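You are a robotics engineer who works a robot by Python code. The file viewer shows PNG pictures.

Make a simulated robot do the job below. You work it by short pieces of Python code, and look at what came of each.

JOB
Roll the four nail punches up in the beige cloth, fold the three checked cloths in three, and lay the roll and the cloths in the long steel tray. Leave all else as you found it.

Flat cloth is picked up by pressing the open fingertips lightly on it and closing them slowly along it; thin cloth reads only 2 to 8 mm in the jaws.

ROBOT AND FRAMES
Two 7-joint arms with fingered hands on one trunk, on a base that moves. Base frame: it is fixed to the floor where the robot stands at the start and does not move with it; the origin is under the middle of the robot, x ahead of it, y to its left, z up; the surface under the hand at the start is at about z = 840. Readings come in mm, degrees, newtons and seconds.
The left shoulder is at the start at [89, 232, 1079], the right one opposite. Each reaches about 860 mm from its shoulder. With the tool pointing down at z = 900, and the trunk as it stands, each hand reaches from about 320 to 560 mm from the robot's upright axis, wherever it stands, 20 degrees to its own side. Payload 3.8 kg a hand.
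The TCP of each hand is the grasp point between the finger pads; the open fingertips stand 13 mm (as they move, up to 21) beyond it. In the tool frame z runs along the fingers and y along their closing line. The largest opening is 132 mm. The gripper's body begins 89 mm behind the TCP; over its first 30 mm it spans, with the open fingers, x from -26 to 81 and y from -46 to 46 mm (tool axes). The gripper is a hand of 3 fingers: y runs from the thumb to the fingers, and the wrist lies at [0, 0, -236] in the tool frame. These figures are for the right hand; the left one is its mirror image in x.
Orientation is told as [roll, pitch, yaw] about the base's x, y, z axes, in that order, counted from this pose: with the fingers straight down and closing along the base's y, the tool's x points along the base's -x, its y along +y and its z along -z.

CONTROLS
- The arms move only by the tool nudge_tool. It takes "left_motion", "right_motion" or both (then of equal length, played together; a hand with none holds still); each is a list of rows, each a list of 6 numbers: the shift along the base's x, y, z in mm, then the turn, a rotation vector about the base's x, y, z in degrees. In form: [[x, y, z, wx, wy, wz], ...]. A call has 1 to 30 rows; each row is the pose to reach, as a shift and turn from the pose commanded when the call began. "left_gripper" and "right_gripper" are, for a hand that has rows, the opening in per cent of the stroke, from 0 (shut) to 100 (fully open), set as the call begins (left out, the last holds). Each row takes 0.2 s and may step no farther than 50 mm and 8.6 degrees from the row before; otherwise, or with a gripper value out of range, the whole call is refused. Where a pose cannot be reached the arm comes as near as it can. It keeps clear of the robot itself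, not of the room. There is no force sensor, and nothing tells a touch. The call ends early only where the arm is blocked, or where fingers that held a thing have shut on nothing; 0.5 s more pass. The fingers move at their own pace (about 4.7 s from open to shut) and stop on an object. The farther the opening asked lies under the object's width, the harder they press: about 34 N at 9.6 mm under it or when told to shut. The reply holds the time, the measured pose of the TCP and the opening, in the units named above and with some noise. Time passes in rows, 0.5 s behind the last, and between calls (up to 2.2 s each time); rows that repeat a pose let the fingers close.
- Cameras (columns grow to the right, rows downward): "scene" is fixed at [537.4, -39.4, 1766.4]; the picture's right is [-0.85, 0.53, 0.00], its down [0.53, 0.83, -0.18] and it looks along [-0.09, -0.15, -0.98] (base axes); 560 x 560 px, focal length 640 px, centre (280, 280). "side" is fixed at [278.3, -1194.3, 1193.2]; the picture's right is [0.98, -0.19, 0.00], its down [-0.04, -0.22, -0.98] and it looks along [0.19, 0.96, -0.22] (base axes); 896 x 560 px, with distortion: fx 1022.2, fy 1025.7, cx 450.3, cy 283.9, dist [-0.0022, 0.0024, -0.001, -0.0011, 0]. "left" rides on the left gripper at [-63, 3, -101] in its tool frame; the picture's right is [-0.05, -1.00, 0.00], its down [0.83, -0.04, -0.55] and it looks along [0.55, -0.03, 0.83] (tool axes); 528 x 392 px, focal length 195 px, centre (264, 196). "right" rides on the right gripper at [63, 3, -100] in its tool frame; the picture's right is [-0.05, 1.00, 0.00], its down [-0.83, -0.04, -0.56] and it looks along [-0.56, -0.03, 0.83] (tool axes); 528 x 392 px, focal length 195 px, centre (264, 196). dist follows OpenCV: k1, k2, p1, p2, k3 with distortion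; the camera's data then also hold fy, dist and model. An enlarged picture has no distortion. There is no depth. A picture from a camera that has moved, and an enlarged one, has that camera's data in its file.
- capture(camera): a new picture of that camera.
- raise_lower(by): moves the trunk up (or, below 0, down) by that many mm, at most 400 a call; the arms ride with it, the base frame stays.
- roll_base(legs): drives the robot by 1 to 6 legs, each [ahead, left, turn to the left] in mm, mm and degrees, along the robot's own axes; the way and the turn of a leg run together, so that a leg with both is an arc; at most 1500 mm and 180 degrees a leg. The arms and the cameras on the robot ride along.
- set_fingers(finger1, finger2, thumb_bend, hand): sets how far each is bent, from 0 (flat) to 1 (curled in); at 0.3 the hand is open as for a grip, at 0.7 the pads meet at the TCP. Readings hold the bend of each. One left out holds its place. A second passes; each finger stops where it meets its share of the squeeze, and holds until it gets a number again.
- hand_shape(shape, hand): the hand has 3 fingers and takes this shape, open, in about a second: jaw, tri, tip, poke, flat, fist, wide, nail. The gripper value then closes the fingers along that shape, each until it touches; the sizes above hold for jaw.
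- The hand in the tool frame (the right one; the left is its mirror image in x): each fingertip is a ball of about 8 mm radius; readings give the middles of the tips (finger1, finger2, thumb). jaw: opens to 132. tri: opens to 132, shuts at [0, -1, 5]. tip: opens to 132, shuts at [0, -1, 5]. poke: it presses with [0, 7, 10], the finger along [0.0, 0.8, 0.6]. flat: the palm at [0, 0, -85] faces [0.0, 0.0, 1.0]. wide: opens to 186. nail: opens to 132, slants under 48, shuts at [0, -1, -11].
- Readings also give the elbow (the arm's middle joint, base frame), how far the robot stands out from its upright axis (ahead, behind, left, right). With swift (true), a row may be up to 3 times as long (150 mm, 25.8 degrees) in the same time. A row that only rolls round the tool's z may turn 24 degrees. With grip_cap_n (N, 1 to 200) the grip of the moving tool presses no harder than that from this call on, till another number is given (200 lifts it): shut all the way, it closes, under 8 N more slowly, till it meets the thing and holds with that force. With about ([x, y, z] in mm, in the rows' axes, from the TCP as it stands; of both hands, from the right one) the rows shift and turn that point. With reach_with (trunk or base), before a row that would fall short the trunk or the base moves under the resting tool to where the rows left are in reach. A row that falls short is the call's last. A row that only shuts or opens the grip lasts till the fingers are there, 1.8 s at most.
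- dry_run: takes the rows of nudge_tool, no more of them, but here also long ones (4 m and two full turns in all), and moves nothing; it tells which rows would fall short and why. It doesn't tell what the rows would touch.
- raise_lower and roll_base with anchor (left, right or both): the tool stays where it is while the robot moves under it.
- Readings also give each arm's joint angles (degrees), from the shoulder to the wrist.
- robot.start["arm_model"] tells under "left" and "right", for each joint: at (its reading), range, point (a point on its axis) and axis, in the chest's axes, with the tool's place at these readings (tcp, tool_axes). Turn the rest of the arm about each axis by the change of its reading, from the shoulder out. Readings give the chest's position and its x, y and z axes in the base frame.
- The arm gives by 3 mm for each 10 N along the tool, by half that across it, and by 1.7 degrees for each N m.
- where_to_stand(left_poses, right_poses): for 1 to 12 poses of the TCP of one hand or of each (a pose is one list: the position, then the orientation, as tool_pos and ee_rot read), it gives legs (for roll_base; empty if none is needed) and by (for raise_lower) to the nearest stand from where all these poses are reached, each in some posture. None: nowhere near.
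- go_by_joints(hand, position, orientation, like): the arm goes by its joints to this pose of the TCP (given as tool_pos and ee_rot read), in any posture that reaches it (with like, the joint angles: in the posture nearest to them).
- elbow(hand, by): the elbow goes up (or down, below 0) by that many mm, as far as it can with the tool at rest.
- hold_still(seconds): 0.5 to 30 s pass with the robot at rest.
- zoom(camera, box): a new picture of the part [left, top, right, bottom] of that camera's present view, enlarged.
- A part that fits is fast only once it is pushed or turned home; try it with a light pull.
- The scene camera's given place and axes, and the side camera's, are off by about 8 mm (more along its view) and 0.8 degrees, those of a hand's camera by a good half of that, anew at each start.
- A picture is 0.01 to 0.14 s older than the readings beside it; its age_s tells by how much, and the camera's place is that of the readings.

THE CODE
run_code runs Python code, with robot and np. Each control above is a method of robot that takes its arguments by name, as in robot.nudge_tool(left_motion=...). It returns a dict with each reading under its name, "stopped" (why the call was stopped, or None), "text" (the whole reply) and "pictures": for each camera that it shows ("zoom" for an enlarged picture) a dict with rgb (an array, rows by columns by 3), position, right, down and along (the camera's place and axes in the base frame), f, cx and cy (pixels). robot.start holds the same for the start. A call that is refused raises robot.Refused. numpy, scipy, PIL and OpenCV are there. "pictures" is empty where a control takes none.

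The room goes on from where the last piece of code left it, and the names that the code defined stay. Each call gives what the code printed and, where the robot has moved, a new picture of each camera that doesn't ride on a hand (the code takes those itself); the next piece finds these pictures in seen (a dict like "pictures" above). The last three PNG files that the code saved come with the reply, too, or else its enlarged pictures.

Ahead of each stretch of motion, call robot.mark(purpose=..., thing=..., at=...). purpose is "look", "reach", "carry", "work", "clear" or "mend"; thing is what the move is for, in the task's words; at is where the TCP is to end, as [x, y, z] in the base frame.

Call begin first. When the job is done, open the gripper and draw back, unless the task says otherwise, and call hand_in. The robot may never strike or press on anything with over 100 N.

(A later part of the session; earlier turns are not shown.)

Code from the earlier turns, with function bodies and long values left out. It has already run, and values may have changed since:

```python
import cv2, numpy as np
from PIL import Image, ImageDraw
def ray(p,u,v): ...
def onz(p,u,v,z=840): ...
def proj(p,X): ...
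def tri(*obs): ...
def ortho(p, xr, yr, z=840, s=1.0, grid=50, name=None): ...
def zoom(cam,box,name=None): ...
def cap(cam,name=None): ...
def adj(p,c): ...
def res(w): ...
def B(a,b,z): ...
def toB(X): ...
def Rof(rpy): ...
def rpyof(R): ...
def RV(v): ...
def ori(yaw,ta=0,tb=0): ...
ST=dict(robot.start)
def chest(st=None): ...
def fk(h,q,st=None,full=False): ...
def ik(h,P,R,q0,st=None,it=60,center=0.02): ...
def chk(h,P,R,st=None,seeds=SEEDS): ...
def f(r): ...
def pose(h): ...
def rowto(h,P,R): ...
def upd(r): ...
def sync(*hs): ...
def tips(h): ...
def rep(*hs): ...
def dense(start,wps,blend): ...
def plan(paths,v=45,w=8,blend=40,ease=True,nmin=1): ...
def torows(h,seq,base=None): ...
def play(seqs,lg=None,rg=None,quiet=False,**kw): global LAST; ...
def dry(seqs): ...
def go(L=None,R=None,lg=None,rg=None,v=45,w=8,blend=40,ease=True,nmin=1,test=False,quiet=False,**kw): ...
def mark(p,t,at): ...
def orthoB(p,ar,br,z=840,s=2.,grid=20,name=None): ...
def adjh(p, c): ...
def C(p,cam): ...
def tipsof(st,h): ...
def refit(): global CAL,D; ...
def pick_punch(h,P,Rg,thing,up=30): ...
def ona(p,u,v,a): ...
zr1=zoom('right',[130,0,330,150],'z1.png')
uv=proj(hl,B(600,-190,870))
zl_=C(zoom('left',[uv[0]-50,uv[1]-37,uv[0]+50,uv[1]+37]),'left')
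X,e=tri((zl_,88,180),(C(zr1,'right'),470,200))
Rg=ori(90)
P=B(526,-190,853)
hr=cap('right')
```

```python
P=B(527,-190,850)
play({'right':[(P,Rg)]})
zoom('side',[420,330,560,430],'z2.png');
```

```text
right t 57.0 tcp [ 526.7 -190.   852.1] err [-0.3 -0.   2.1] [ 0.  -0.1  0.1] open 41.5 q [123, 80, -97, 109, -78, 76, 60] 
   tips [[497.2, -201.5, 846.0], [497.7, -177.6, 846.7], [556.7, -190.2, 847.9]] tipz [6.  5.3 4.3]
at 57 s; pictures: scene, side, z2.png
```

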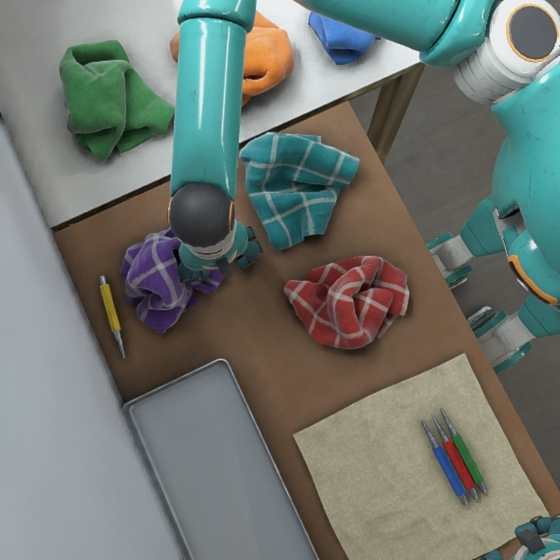

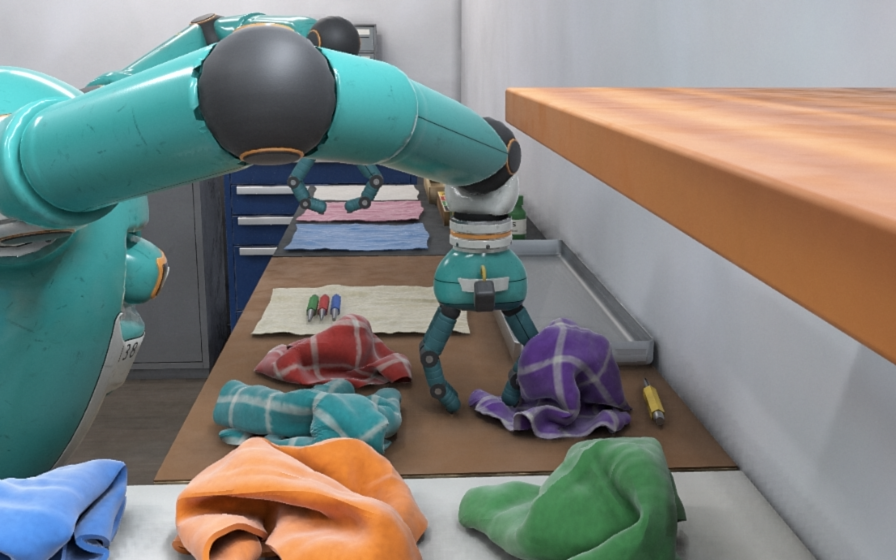

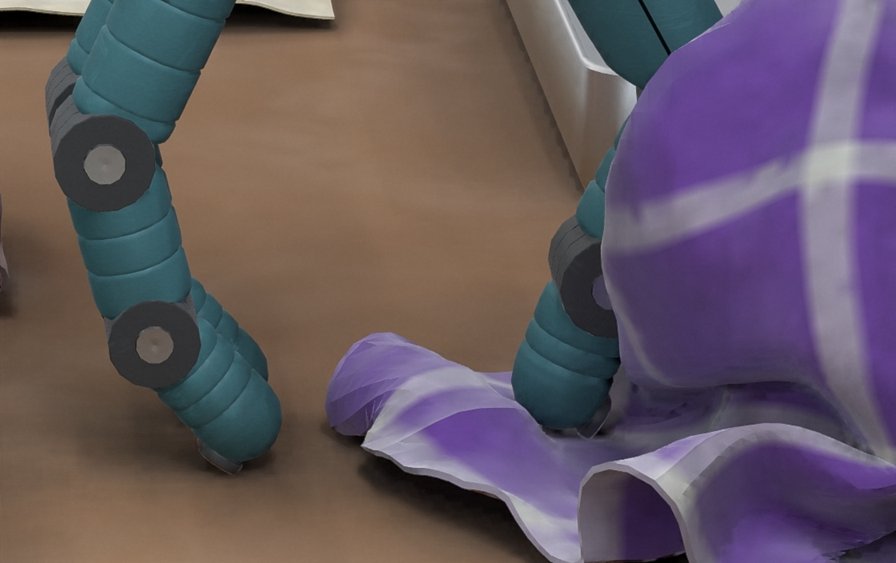

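```python
P=B(527,-190,850.5)
mark('reach','purple checked cloth',P)
play({'right':[(P,Rg)]*3},rg=0,grip_cap_n=20)
hr=cap('right');Image.fromarray(hr['rgb']).resize((1056,784),Image.BICUBIC).save('h.png')
zoom('side',[420,330,560,430],'z2.png');
```

```text
right t 59.8 tcp [ 527.5 -189.7  852.3] err [0.5 0.3 1.8] [-0.1 -0.3  0.1] open 0.0 q [123, 80, -97, 109, -78, 76, 60] 
   tips [[522.7, -202.0, 846.1], [524.3, -177.8, 846.0], [533.8, -189.4, 848.3]] tipz [6.2 6.3 4. ]
at 60 s; pictures: scene, side, h.png, z2.png
```

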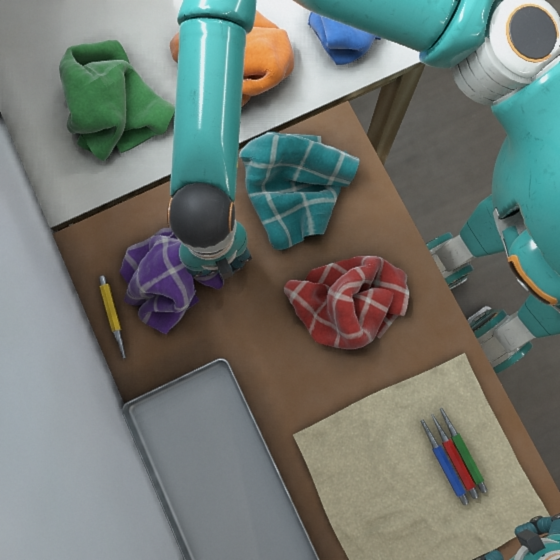

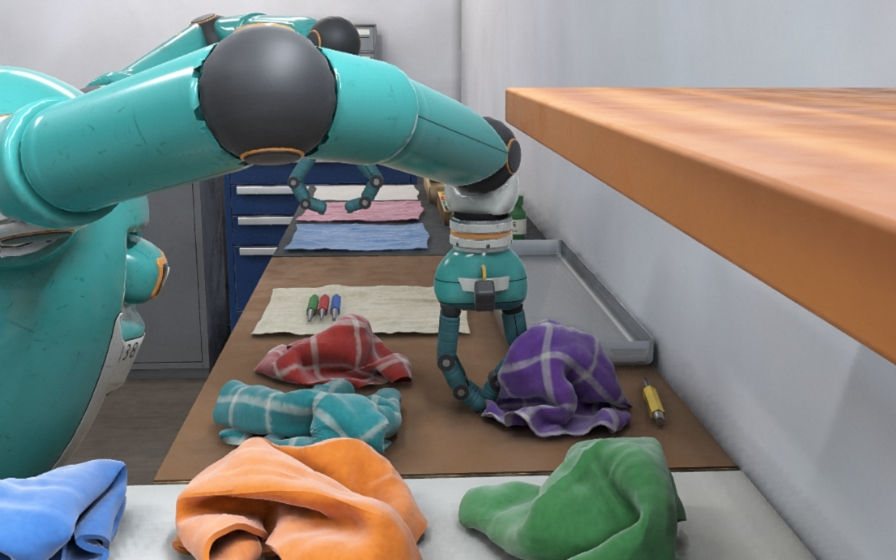

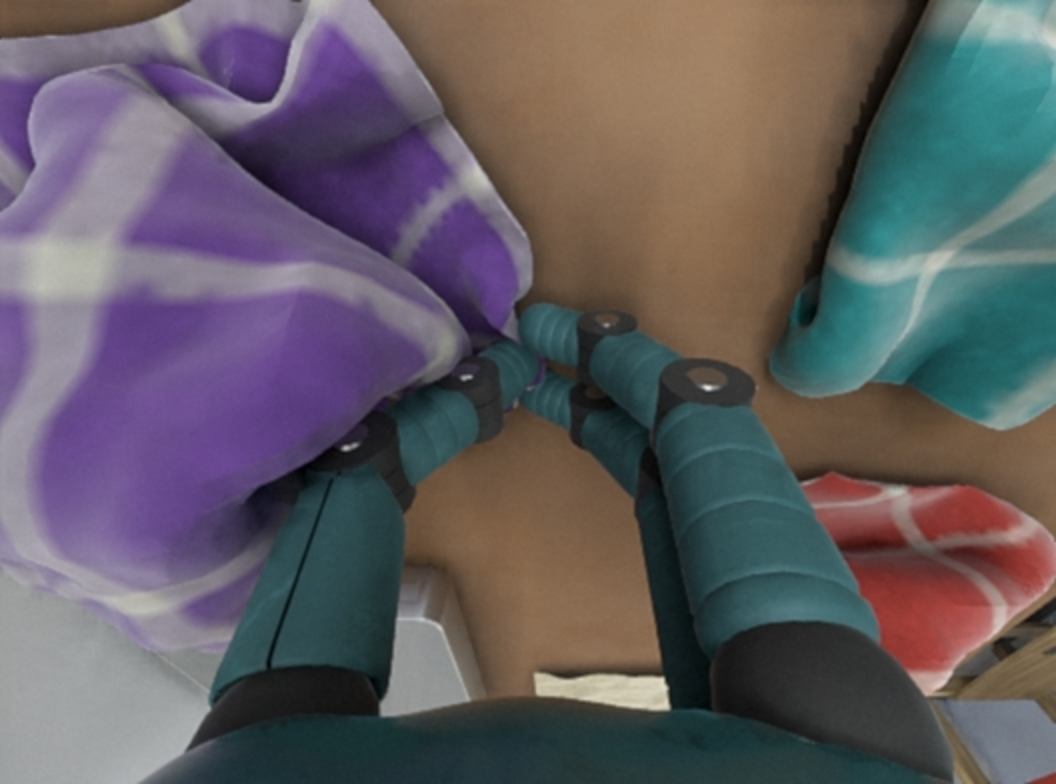

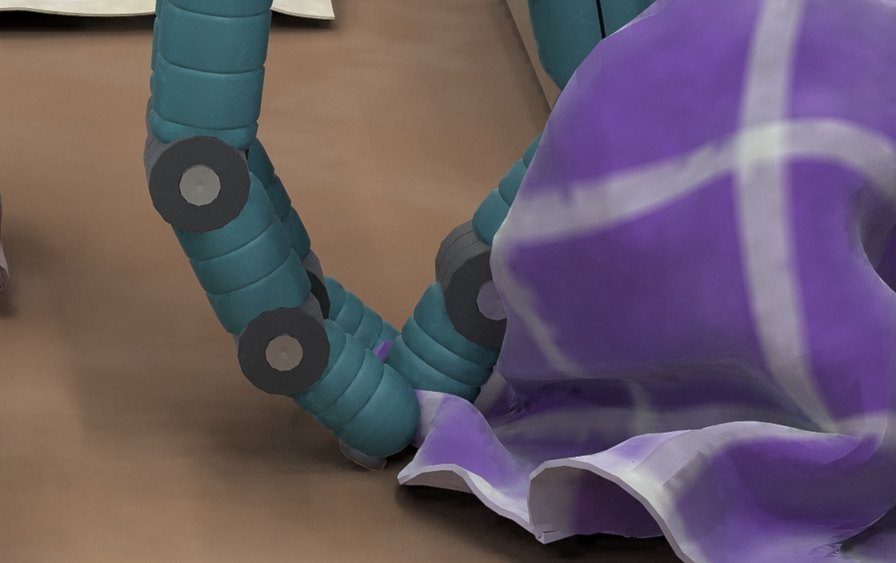

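```python
P=B(525,-215,1170)
mark('carry','purple checked cloth',P)
go(R=[(B(527,-192,900),Rg),(P,ori(90,-20))],v=35)
hr=cap('right');Image.fromarray(hr['rgb']).resize((1056,784),Image.BICUBIC).save('h.png')
zoom('side',[300,60,760,500],'z2.png');
```

```text
right t 62.4 tcp [ 524.7 -214.9 1170.3] err [-0.3  0.1  0.3] [-0.2  0.2  0.2] open 0.0 q [153, 85, -82, 98, -73, 106, 55] 
   tips [[522.3, -227.2, 1162.9], [523.7, -203.0, 1163.2], [530.2, -214.3, 1167.2]] tipz [6.2 6.3 4.8]
at 63 s; pictures: scene, side, h.png, z2.png
```

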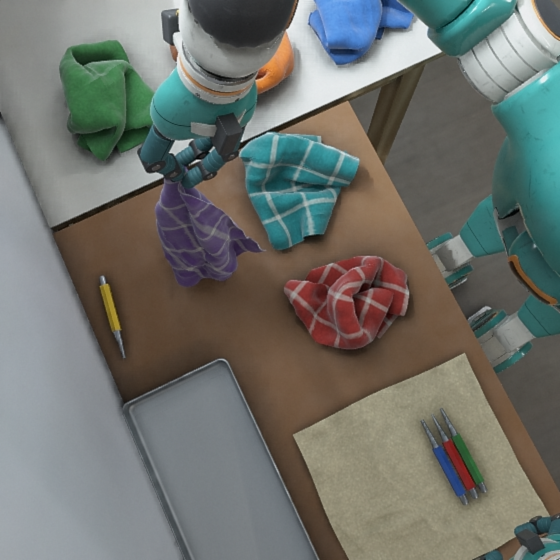

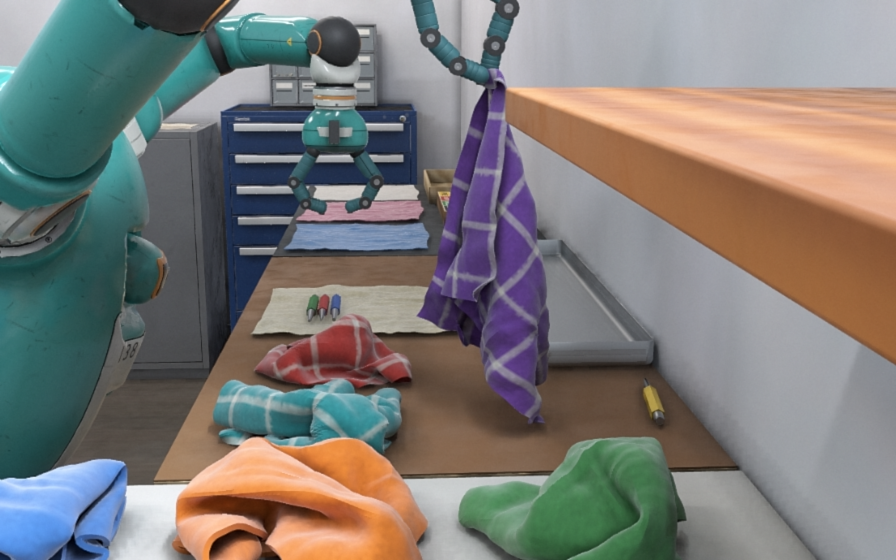

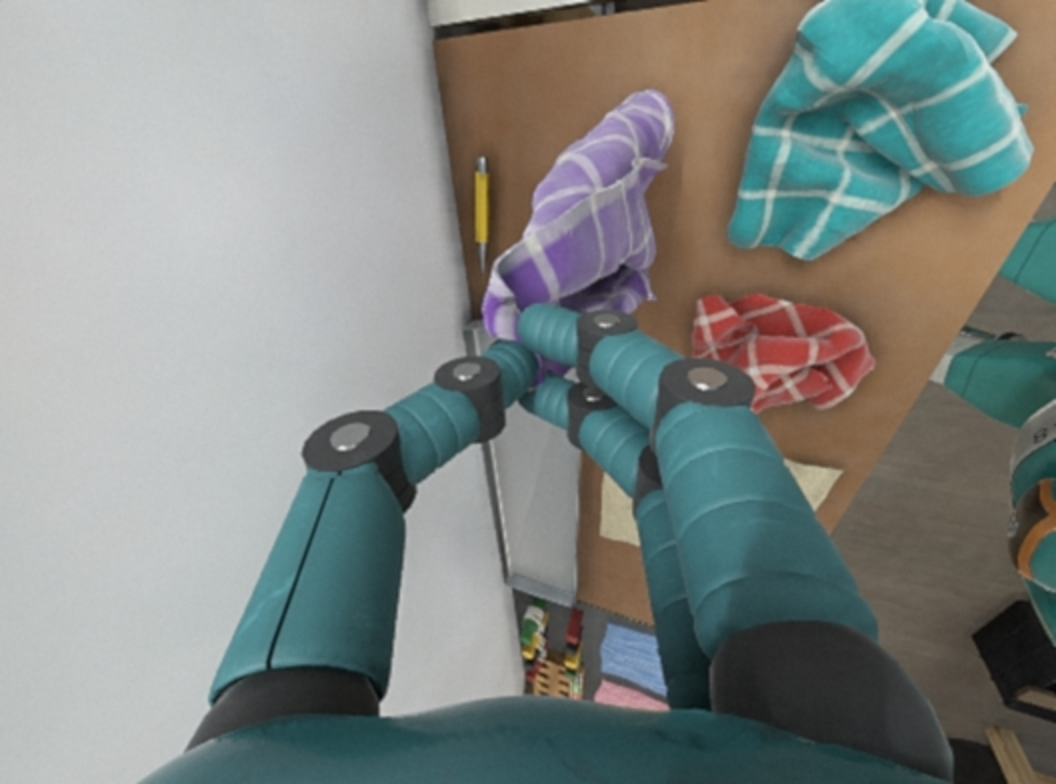

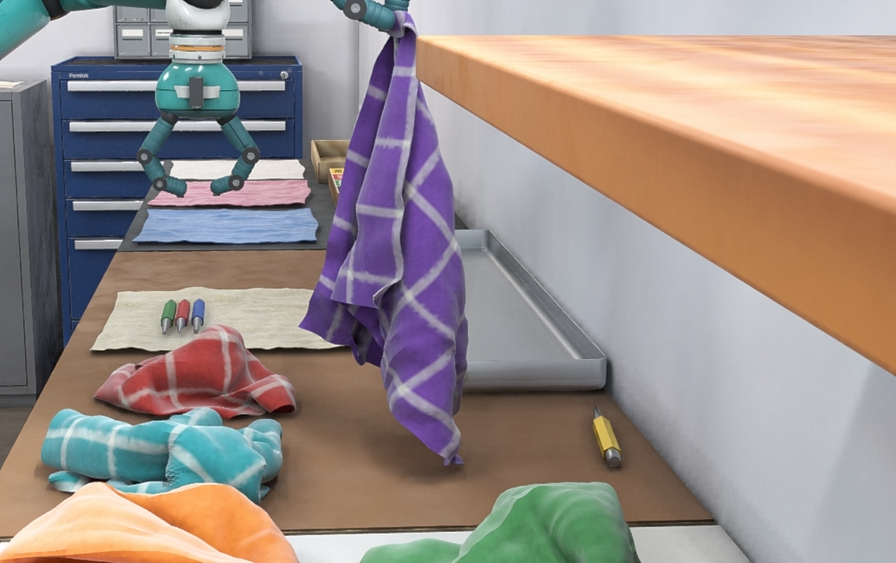

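```python
P=B(528,30,858)
mark('carry','purple checked cloth',P)
go(R=[(B(528,-262,1160),ori(90,-18)),(B(528,-235,1110),ori(90,-15)),(B(528,-10,885),ori(90,0)),(P,Rg)],v=32,blend=25)
zoom('side',[300,260,660,480],'z2.png');
orthoB(C(cap('scene'),'scene'),(380,760),(-360,120),z=850,s=2,name='o1.png');
```

```text
right t 67.0 tcp [528.   29.7 858. ] err [ 0.  -0.3  0. ] [-0.1 -0.1  0. ] open 0.0 q [128, 45, -94, 90, -74, 77, 77] 
   tips [[523.2, 17.4, 851.8], [525.7, 41.1, 851.7], [532.2, 30.3, 853.2]] tipz [6.2 6.3 4.8]
at 67 s; pictures: scene, side, z2.png, o1.png
```

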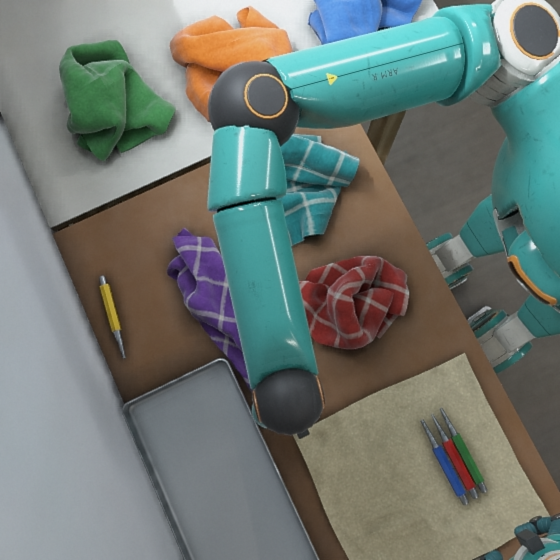

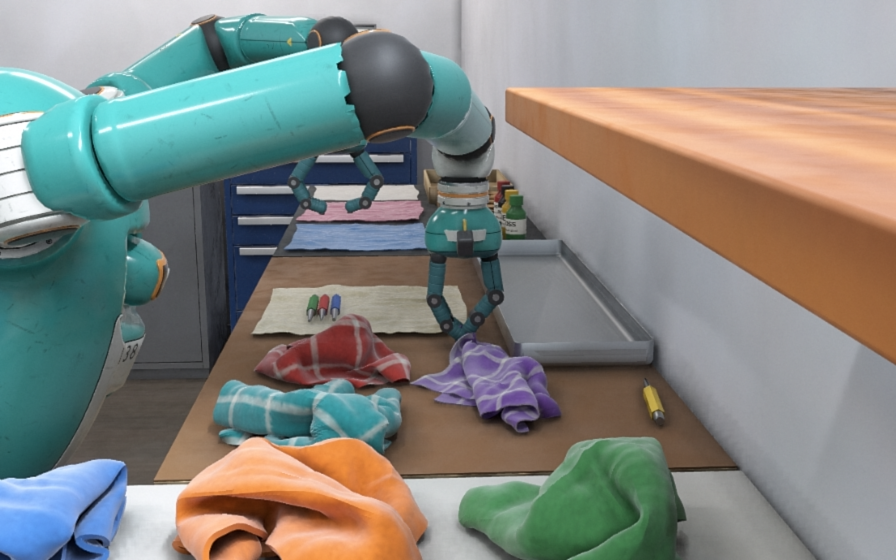

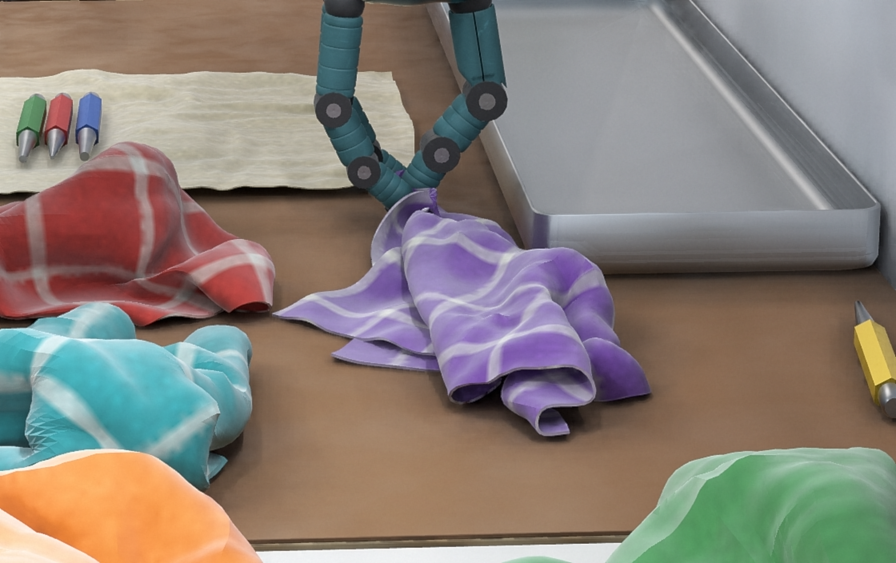

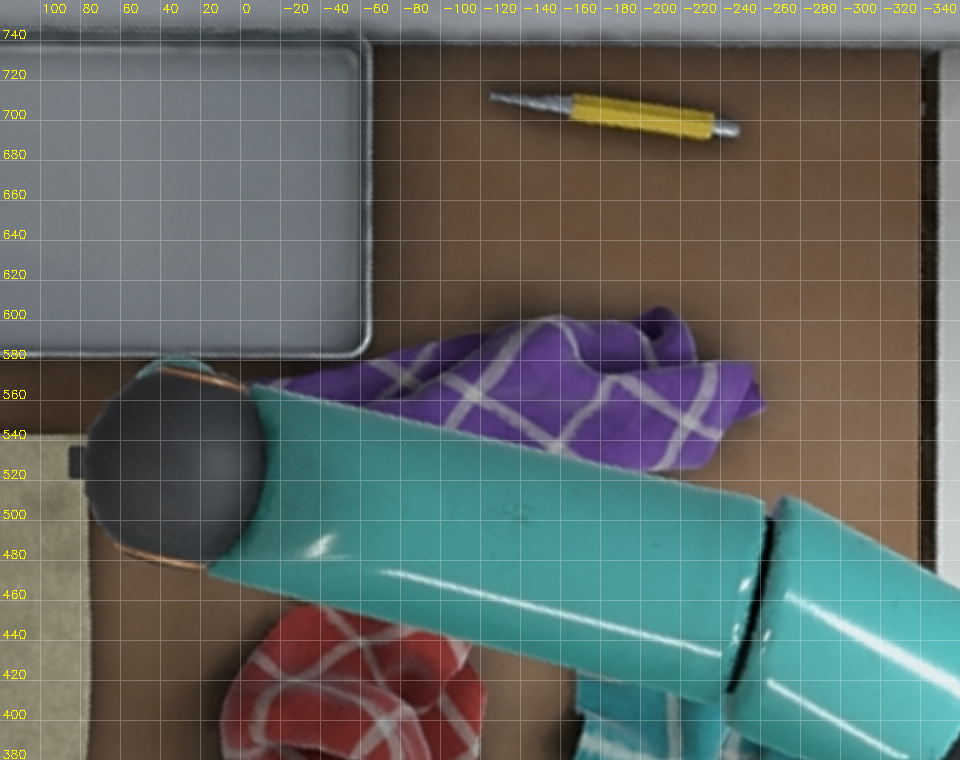

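```python
mark('clear','purple checked cloth',B(528,30,930))
play({'right':[(P,Rg)]*2},rg=30,quiet=True)
P=B(632,-198,925)
mark('reach','yellow nail punch',P)
go(R=[(B(526,34,930),Rg),(P,ori(86))],rg=132,blend=40,quiet=True)
upd(robot.hand_shape(shape='nail',hand='right'))
upd(robot.set_fingers(finger1=.72,finger2=.72,hand='right'));rep('right')
hr=cap('right');Image.fromarray(hr['rgb']).resize((1056,784),Image.BICUBIC).save('h.png')
orthoB(C(hr,'right'),(560,760),(-280,-60),z=843,s=4,name='o1.png')
zoom('side',[520,230,760,450],'z2.png');
```

```text
right t 72.5 tcp [ 631.6 -197.9  924.9] err [-0.4  0.1 -0.1] [-0.1  0.   0.3] open 89.0 q [128, 69, -94, 78, -72, 87, 45] 
   tips [[603.3, -208.2, 915.1], [603.8, -183.8, 915.2], [706.1, -202.2, 921.3]] tipz [9.8 9.7 3.6]
at 72 s; pictures: scene, side, h.png, o1.png, z2.png
```

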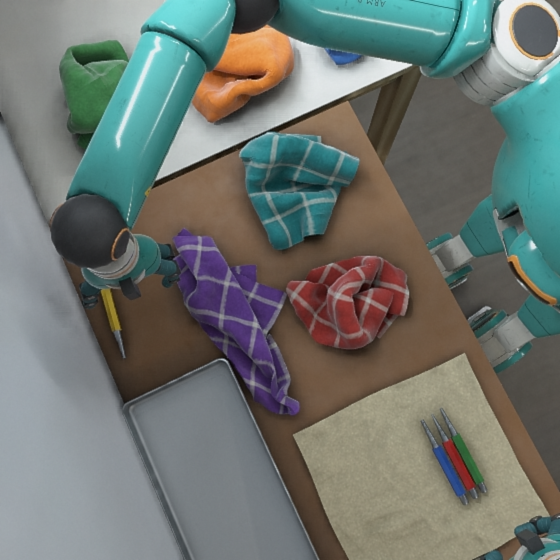

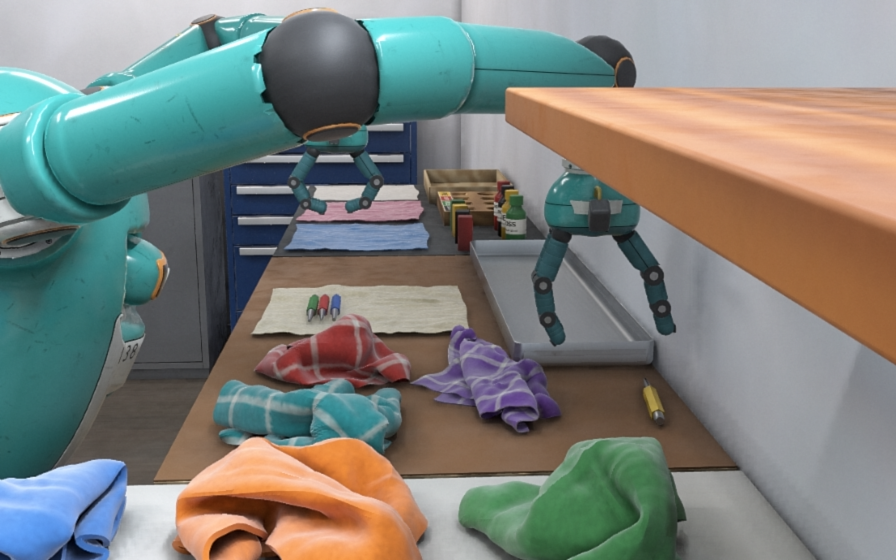

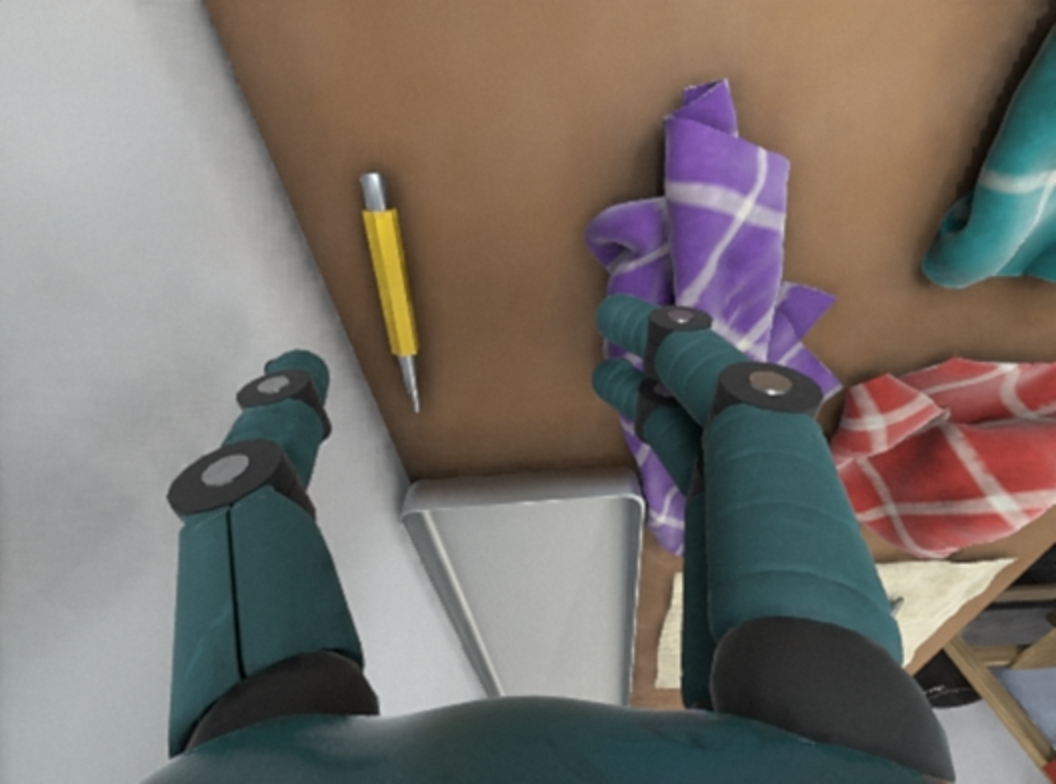

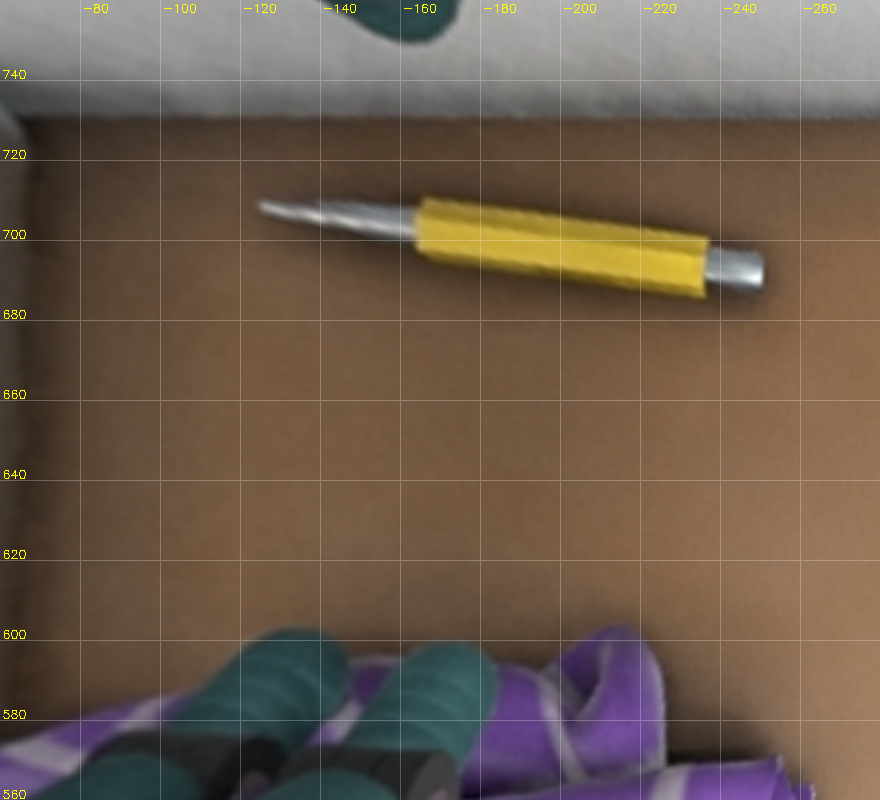

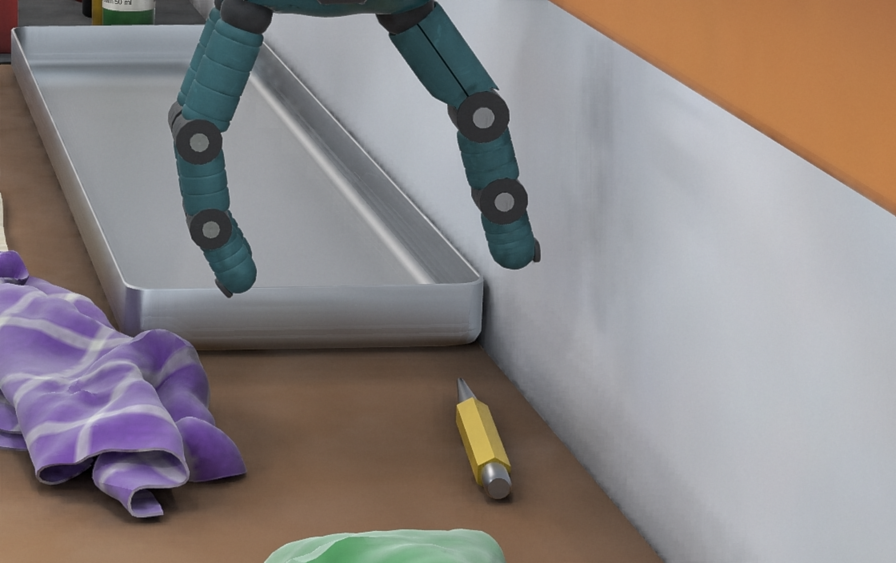

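```python
Rk=ori(86,3)
def tcp_for_thumb(X,R): return X-R@np.array(ST['right_fingertips'][2])
P1=tcp_for_thumb(B(717,-202,885),Rk);P2=tcp_for_thumb(B(717,-202,846.5),Rk)
mark('reach','yellow nail punch',P2)
go(R=[(P1,Rk),(P2,Rk)],v=15,blend=15)
hr=cap('right');Image.fromarray(hr['rgb']).resize((1056,784),Image.BICUBIC).save('h.png')
zoom('side',[560,330,720,450],'z2.png');
```

```text
right t 74.2 tcp [ 643.1 -197.1  853.8] err [ 0.3  0.2 -0.2] [ 0.2 -0.  -0.1] open 65.6 q [120, 65, -95, 72, -72, 83, 42] 
   tips [[636.4, -209.0, 851.1], [638.5, -184.5, 850.5], [717.3, -201.9, 846.3]] tipz [3.  3.6 3.6]
at 74 s; pictures: scene, side, h.png, z2.png
```

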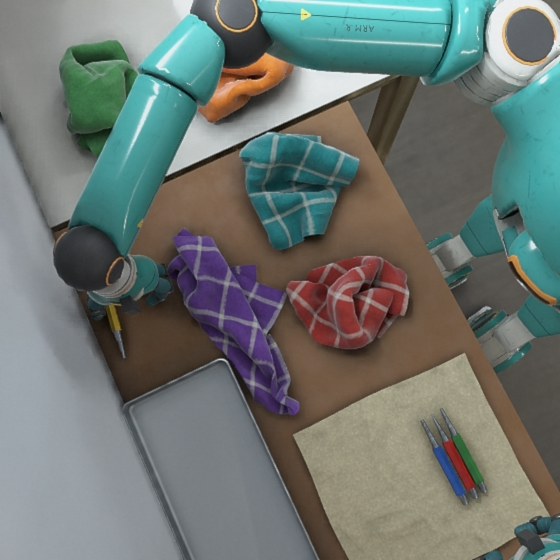

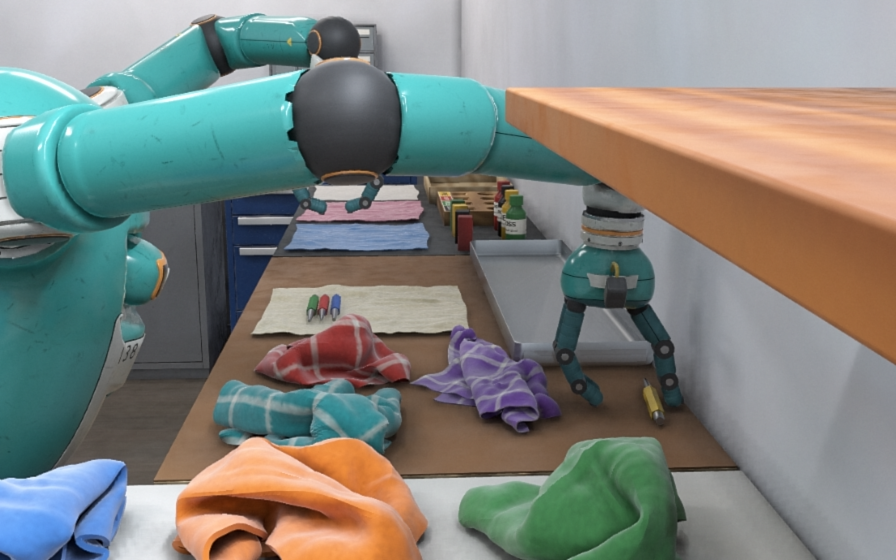

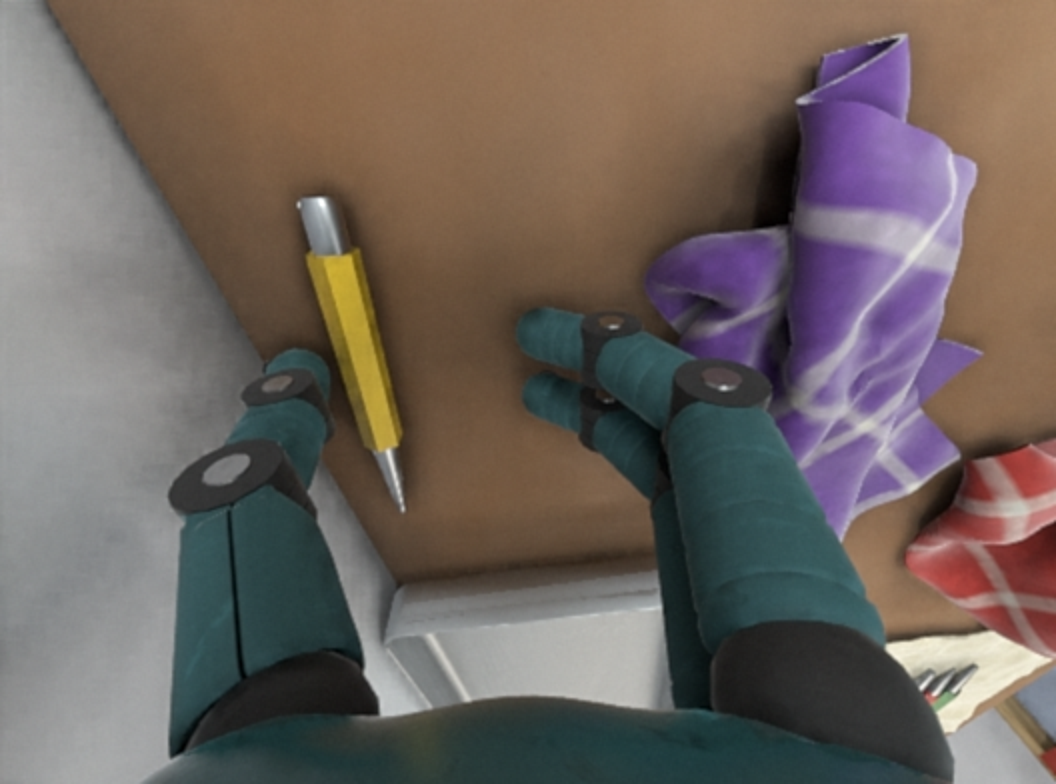

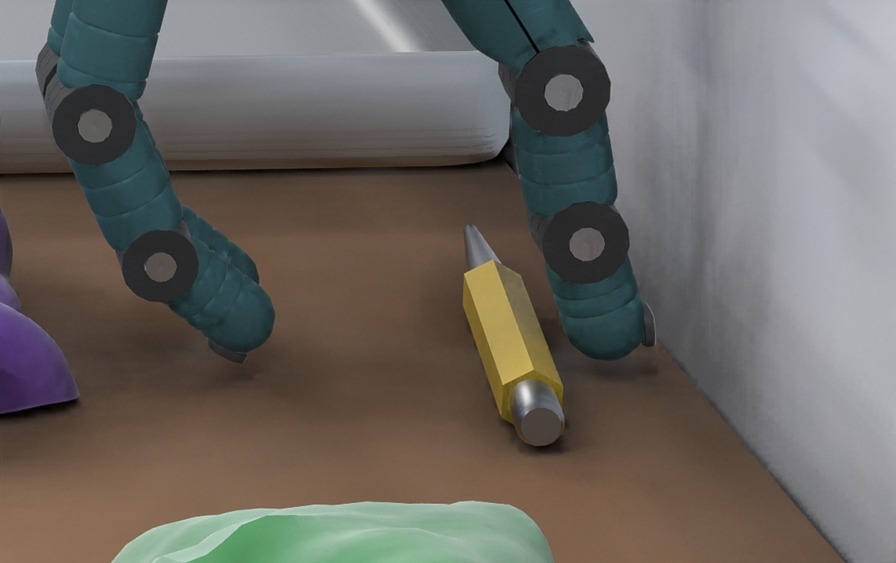

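```python
P3=tcp_for_thumb(B(680,-198,845.8),Rk)
mark('work','yellow nail punch',P3)
go(R=[(P3,Rk)],v=6)
hr=cap('right');Image.fromarray(hr['rgb']).resize((1056,784),Image.BICUBIC).save('h.png')
orthoB(C(hr,'right'),(560,760),(-280,-60),z=843,s=4,name='o1.png');
```

```text
right t 76.2 tcp [ 606.3 -193.1  853.4] err [0.5 0.2 0.1] [ 0.2 -0.1 -0.1] open 65.6 q [121, 70, -95, 84, -73, 81, 49] 
   tips [[599.6, -205.1, 850.7], [601.7, -180.6, 850.1], [680.5, -198.0, 846.0]] tipz [3.  3.6 3.6]
at 76 s; pictures: scene, side, h.png, o1.png
```

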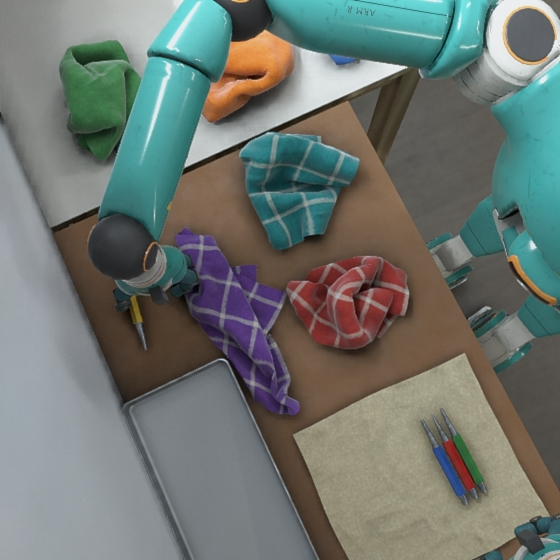

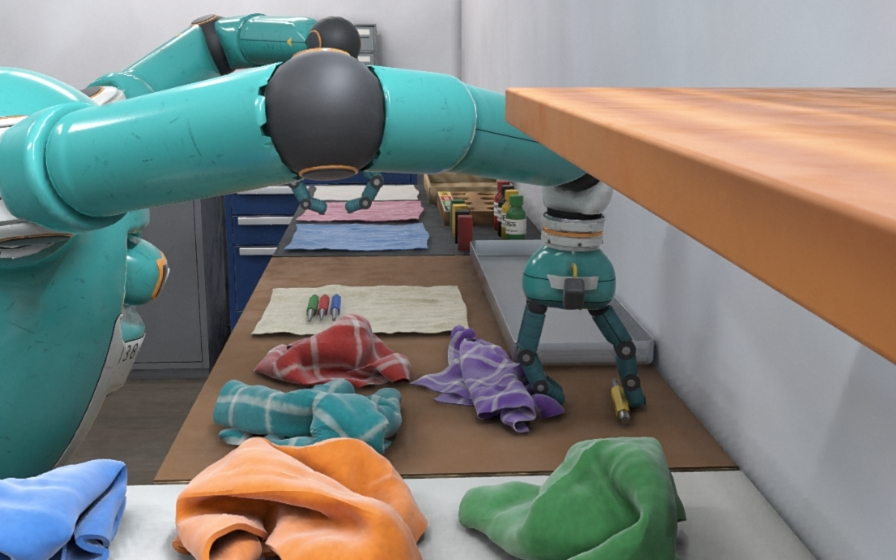

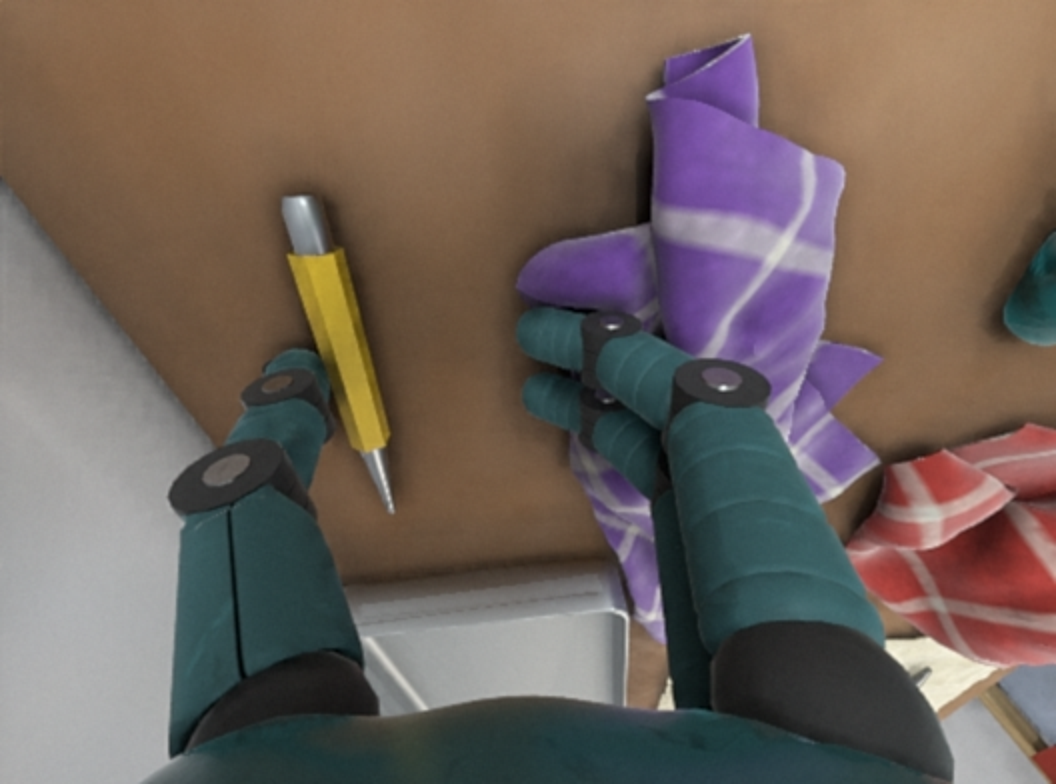

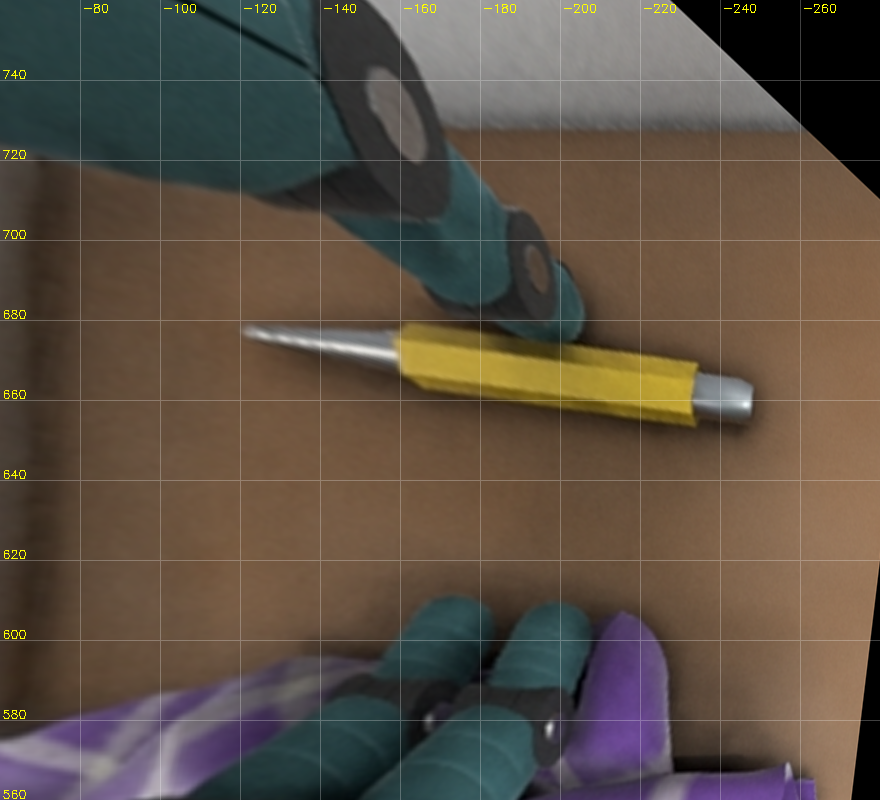

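```python
Rg=ori(82.3)
mark('reach','yellow nail punch',B(666,-197,834))
go(R=[(P3+[0,0,25],Rk),(B(642,-195,876),Rg)],rg=24,v=8,blend=12)
if ST['right_opening']<60:
    go(R=[(B(666,-196.5,868),Rg),(B(666,-196.5,852),Rg)],v=12,blend=10)
hr=cap('right');Image.fromarray(hr['rgb']).resize((1056,784),Image.BICUBIC).save('h.png')
orthoB(C(hr,'right'),(560,760),(-280,-60),z=843,s=4,name='o1.png');
```

```text
right t 78.3 tcp [ 642.2 -195.7  876.1] err [ 0.2 -0.7  0.1] [-0.2  0.1  0.1] open 68.4 q [122, 67, -95, 76, -74, 82, 48] 
   tips [[631.0, -206.5, 891.1], [633.8, -182.3, 891.3], [682.5, -200.8, 869.4]] tipz [-14.9 -15.2   6.6]
at 78 s; pictures: scene, side, h.png, o1.png
```

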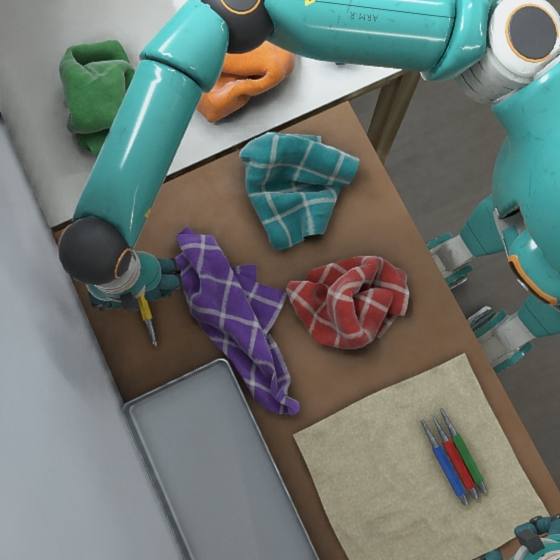

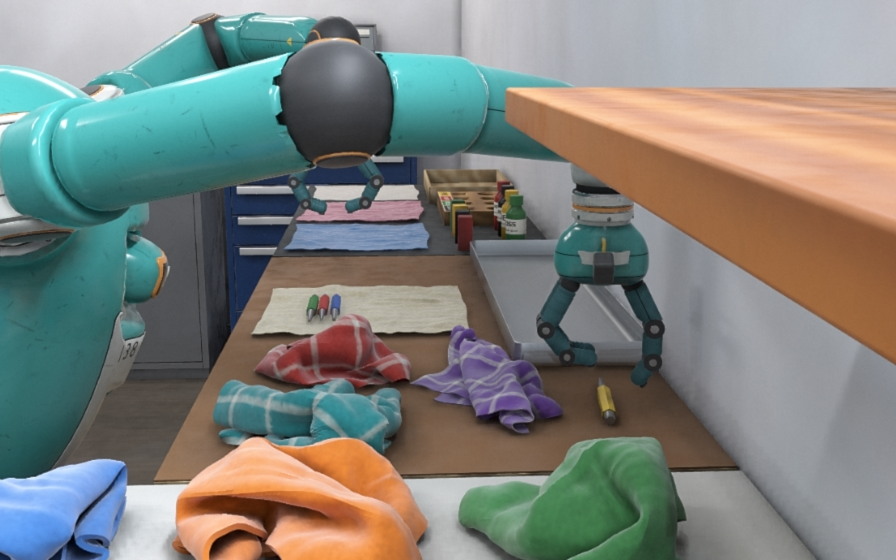

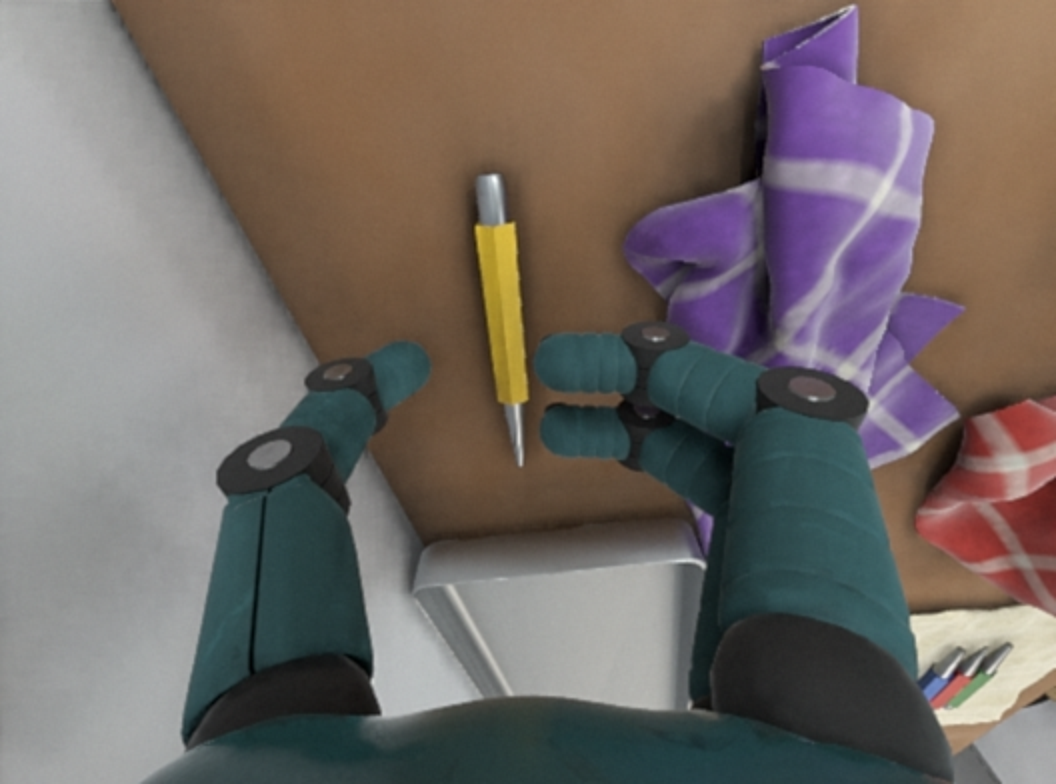

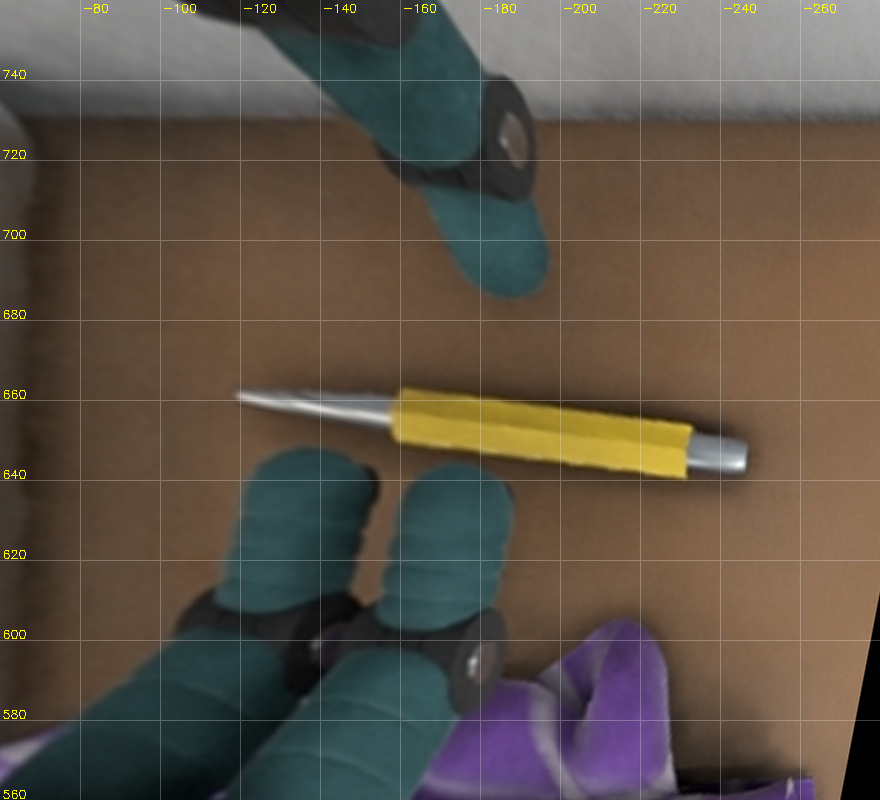

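```python
Rg=ori(83)
go(R=[(B(652,-195,872),Rg),(B(652,-195,858),Rg)],v=5,blend=8)
print(ST['right_fingertips'])
hr=cap('right');Image.fromarray(hr['rgb']).resize((1056,784),Image.BICUBIC).save('h.png')
orthoB(C(hr,'right'),(560,760),(-280,-60),z=843,s=4,name='o1.png');
```

```text
right t 82.2 tcp [ 652.1 -195.3  857.6] err [ 0.1 -0.3 -0.4] [-0.2  0.1 -0. ] open 69.0 q [120, 65, -95, 73, -74, 81, 46] 
   tips [[641.0, -206.3, 872.6], [643.6, -182.0, 872.8], [692.1, -200.1, 850.8]] tipz [-14.9 -15.2   6.7]
[[12.3, 9.7, -14.9], [-12.1, 10.1, -15.2], [-0.2, -40.3, 6.7]]
at 82 s; pictures: scene, side, h.png, o1.png
```

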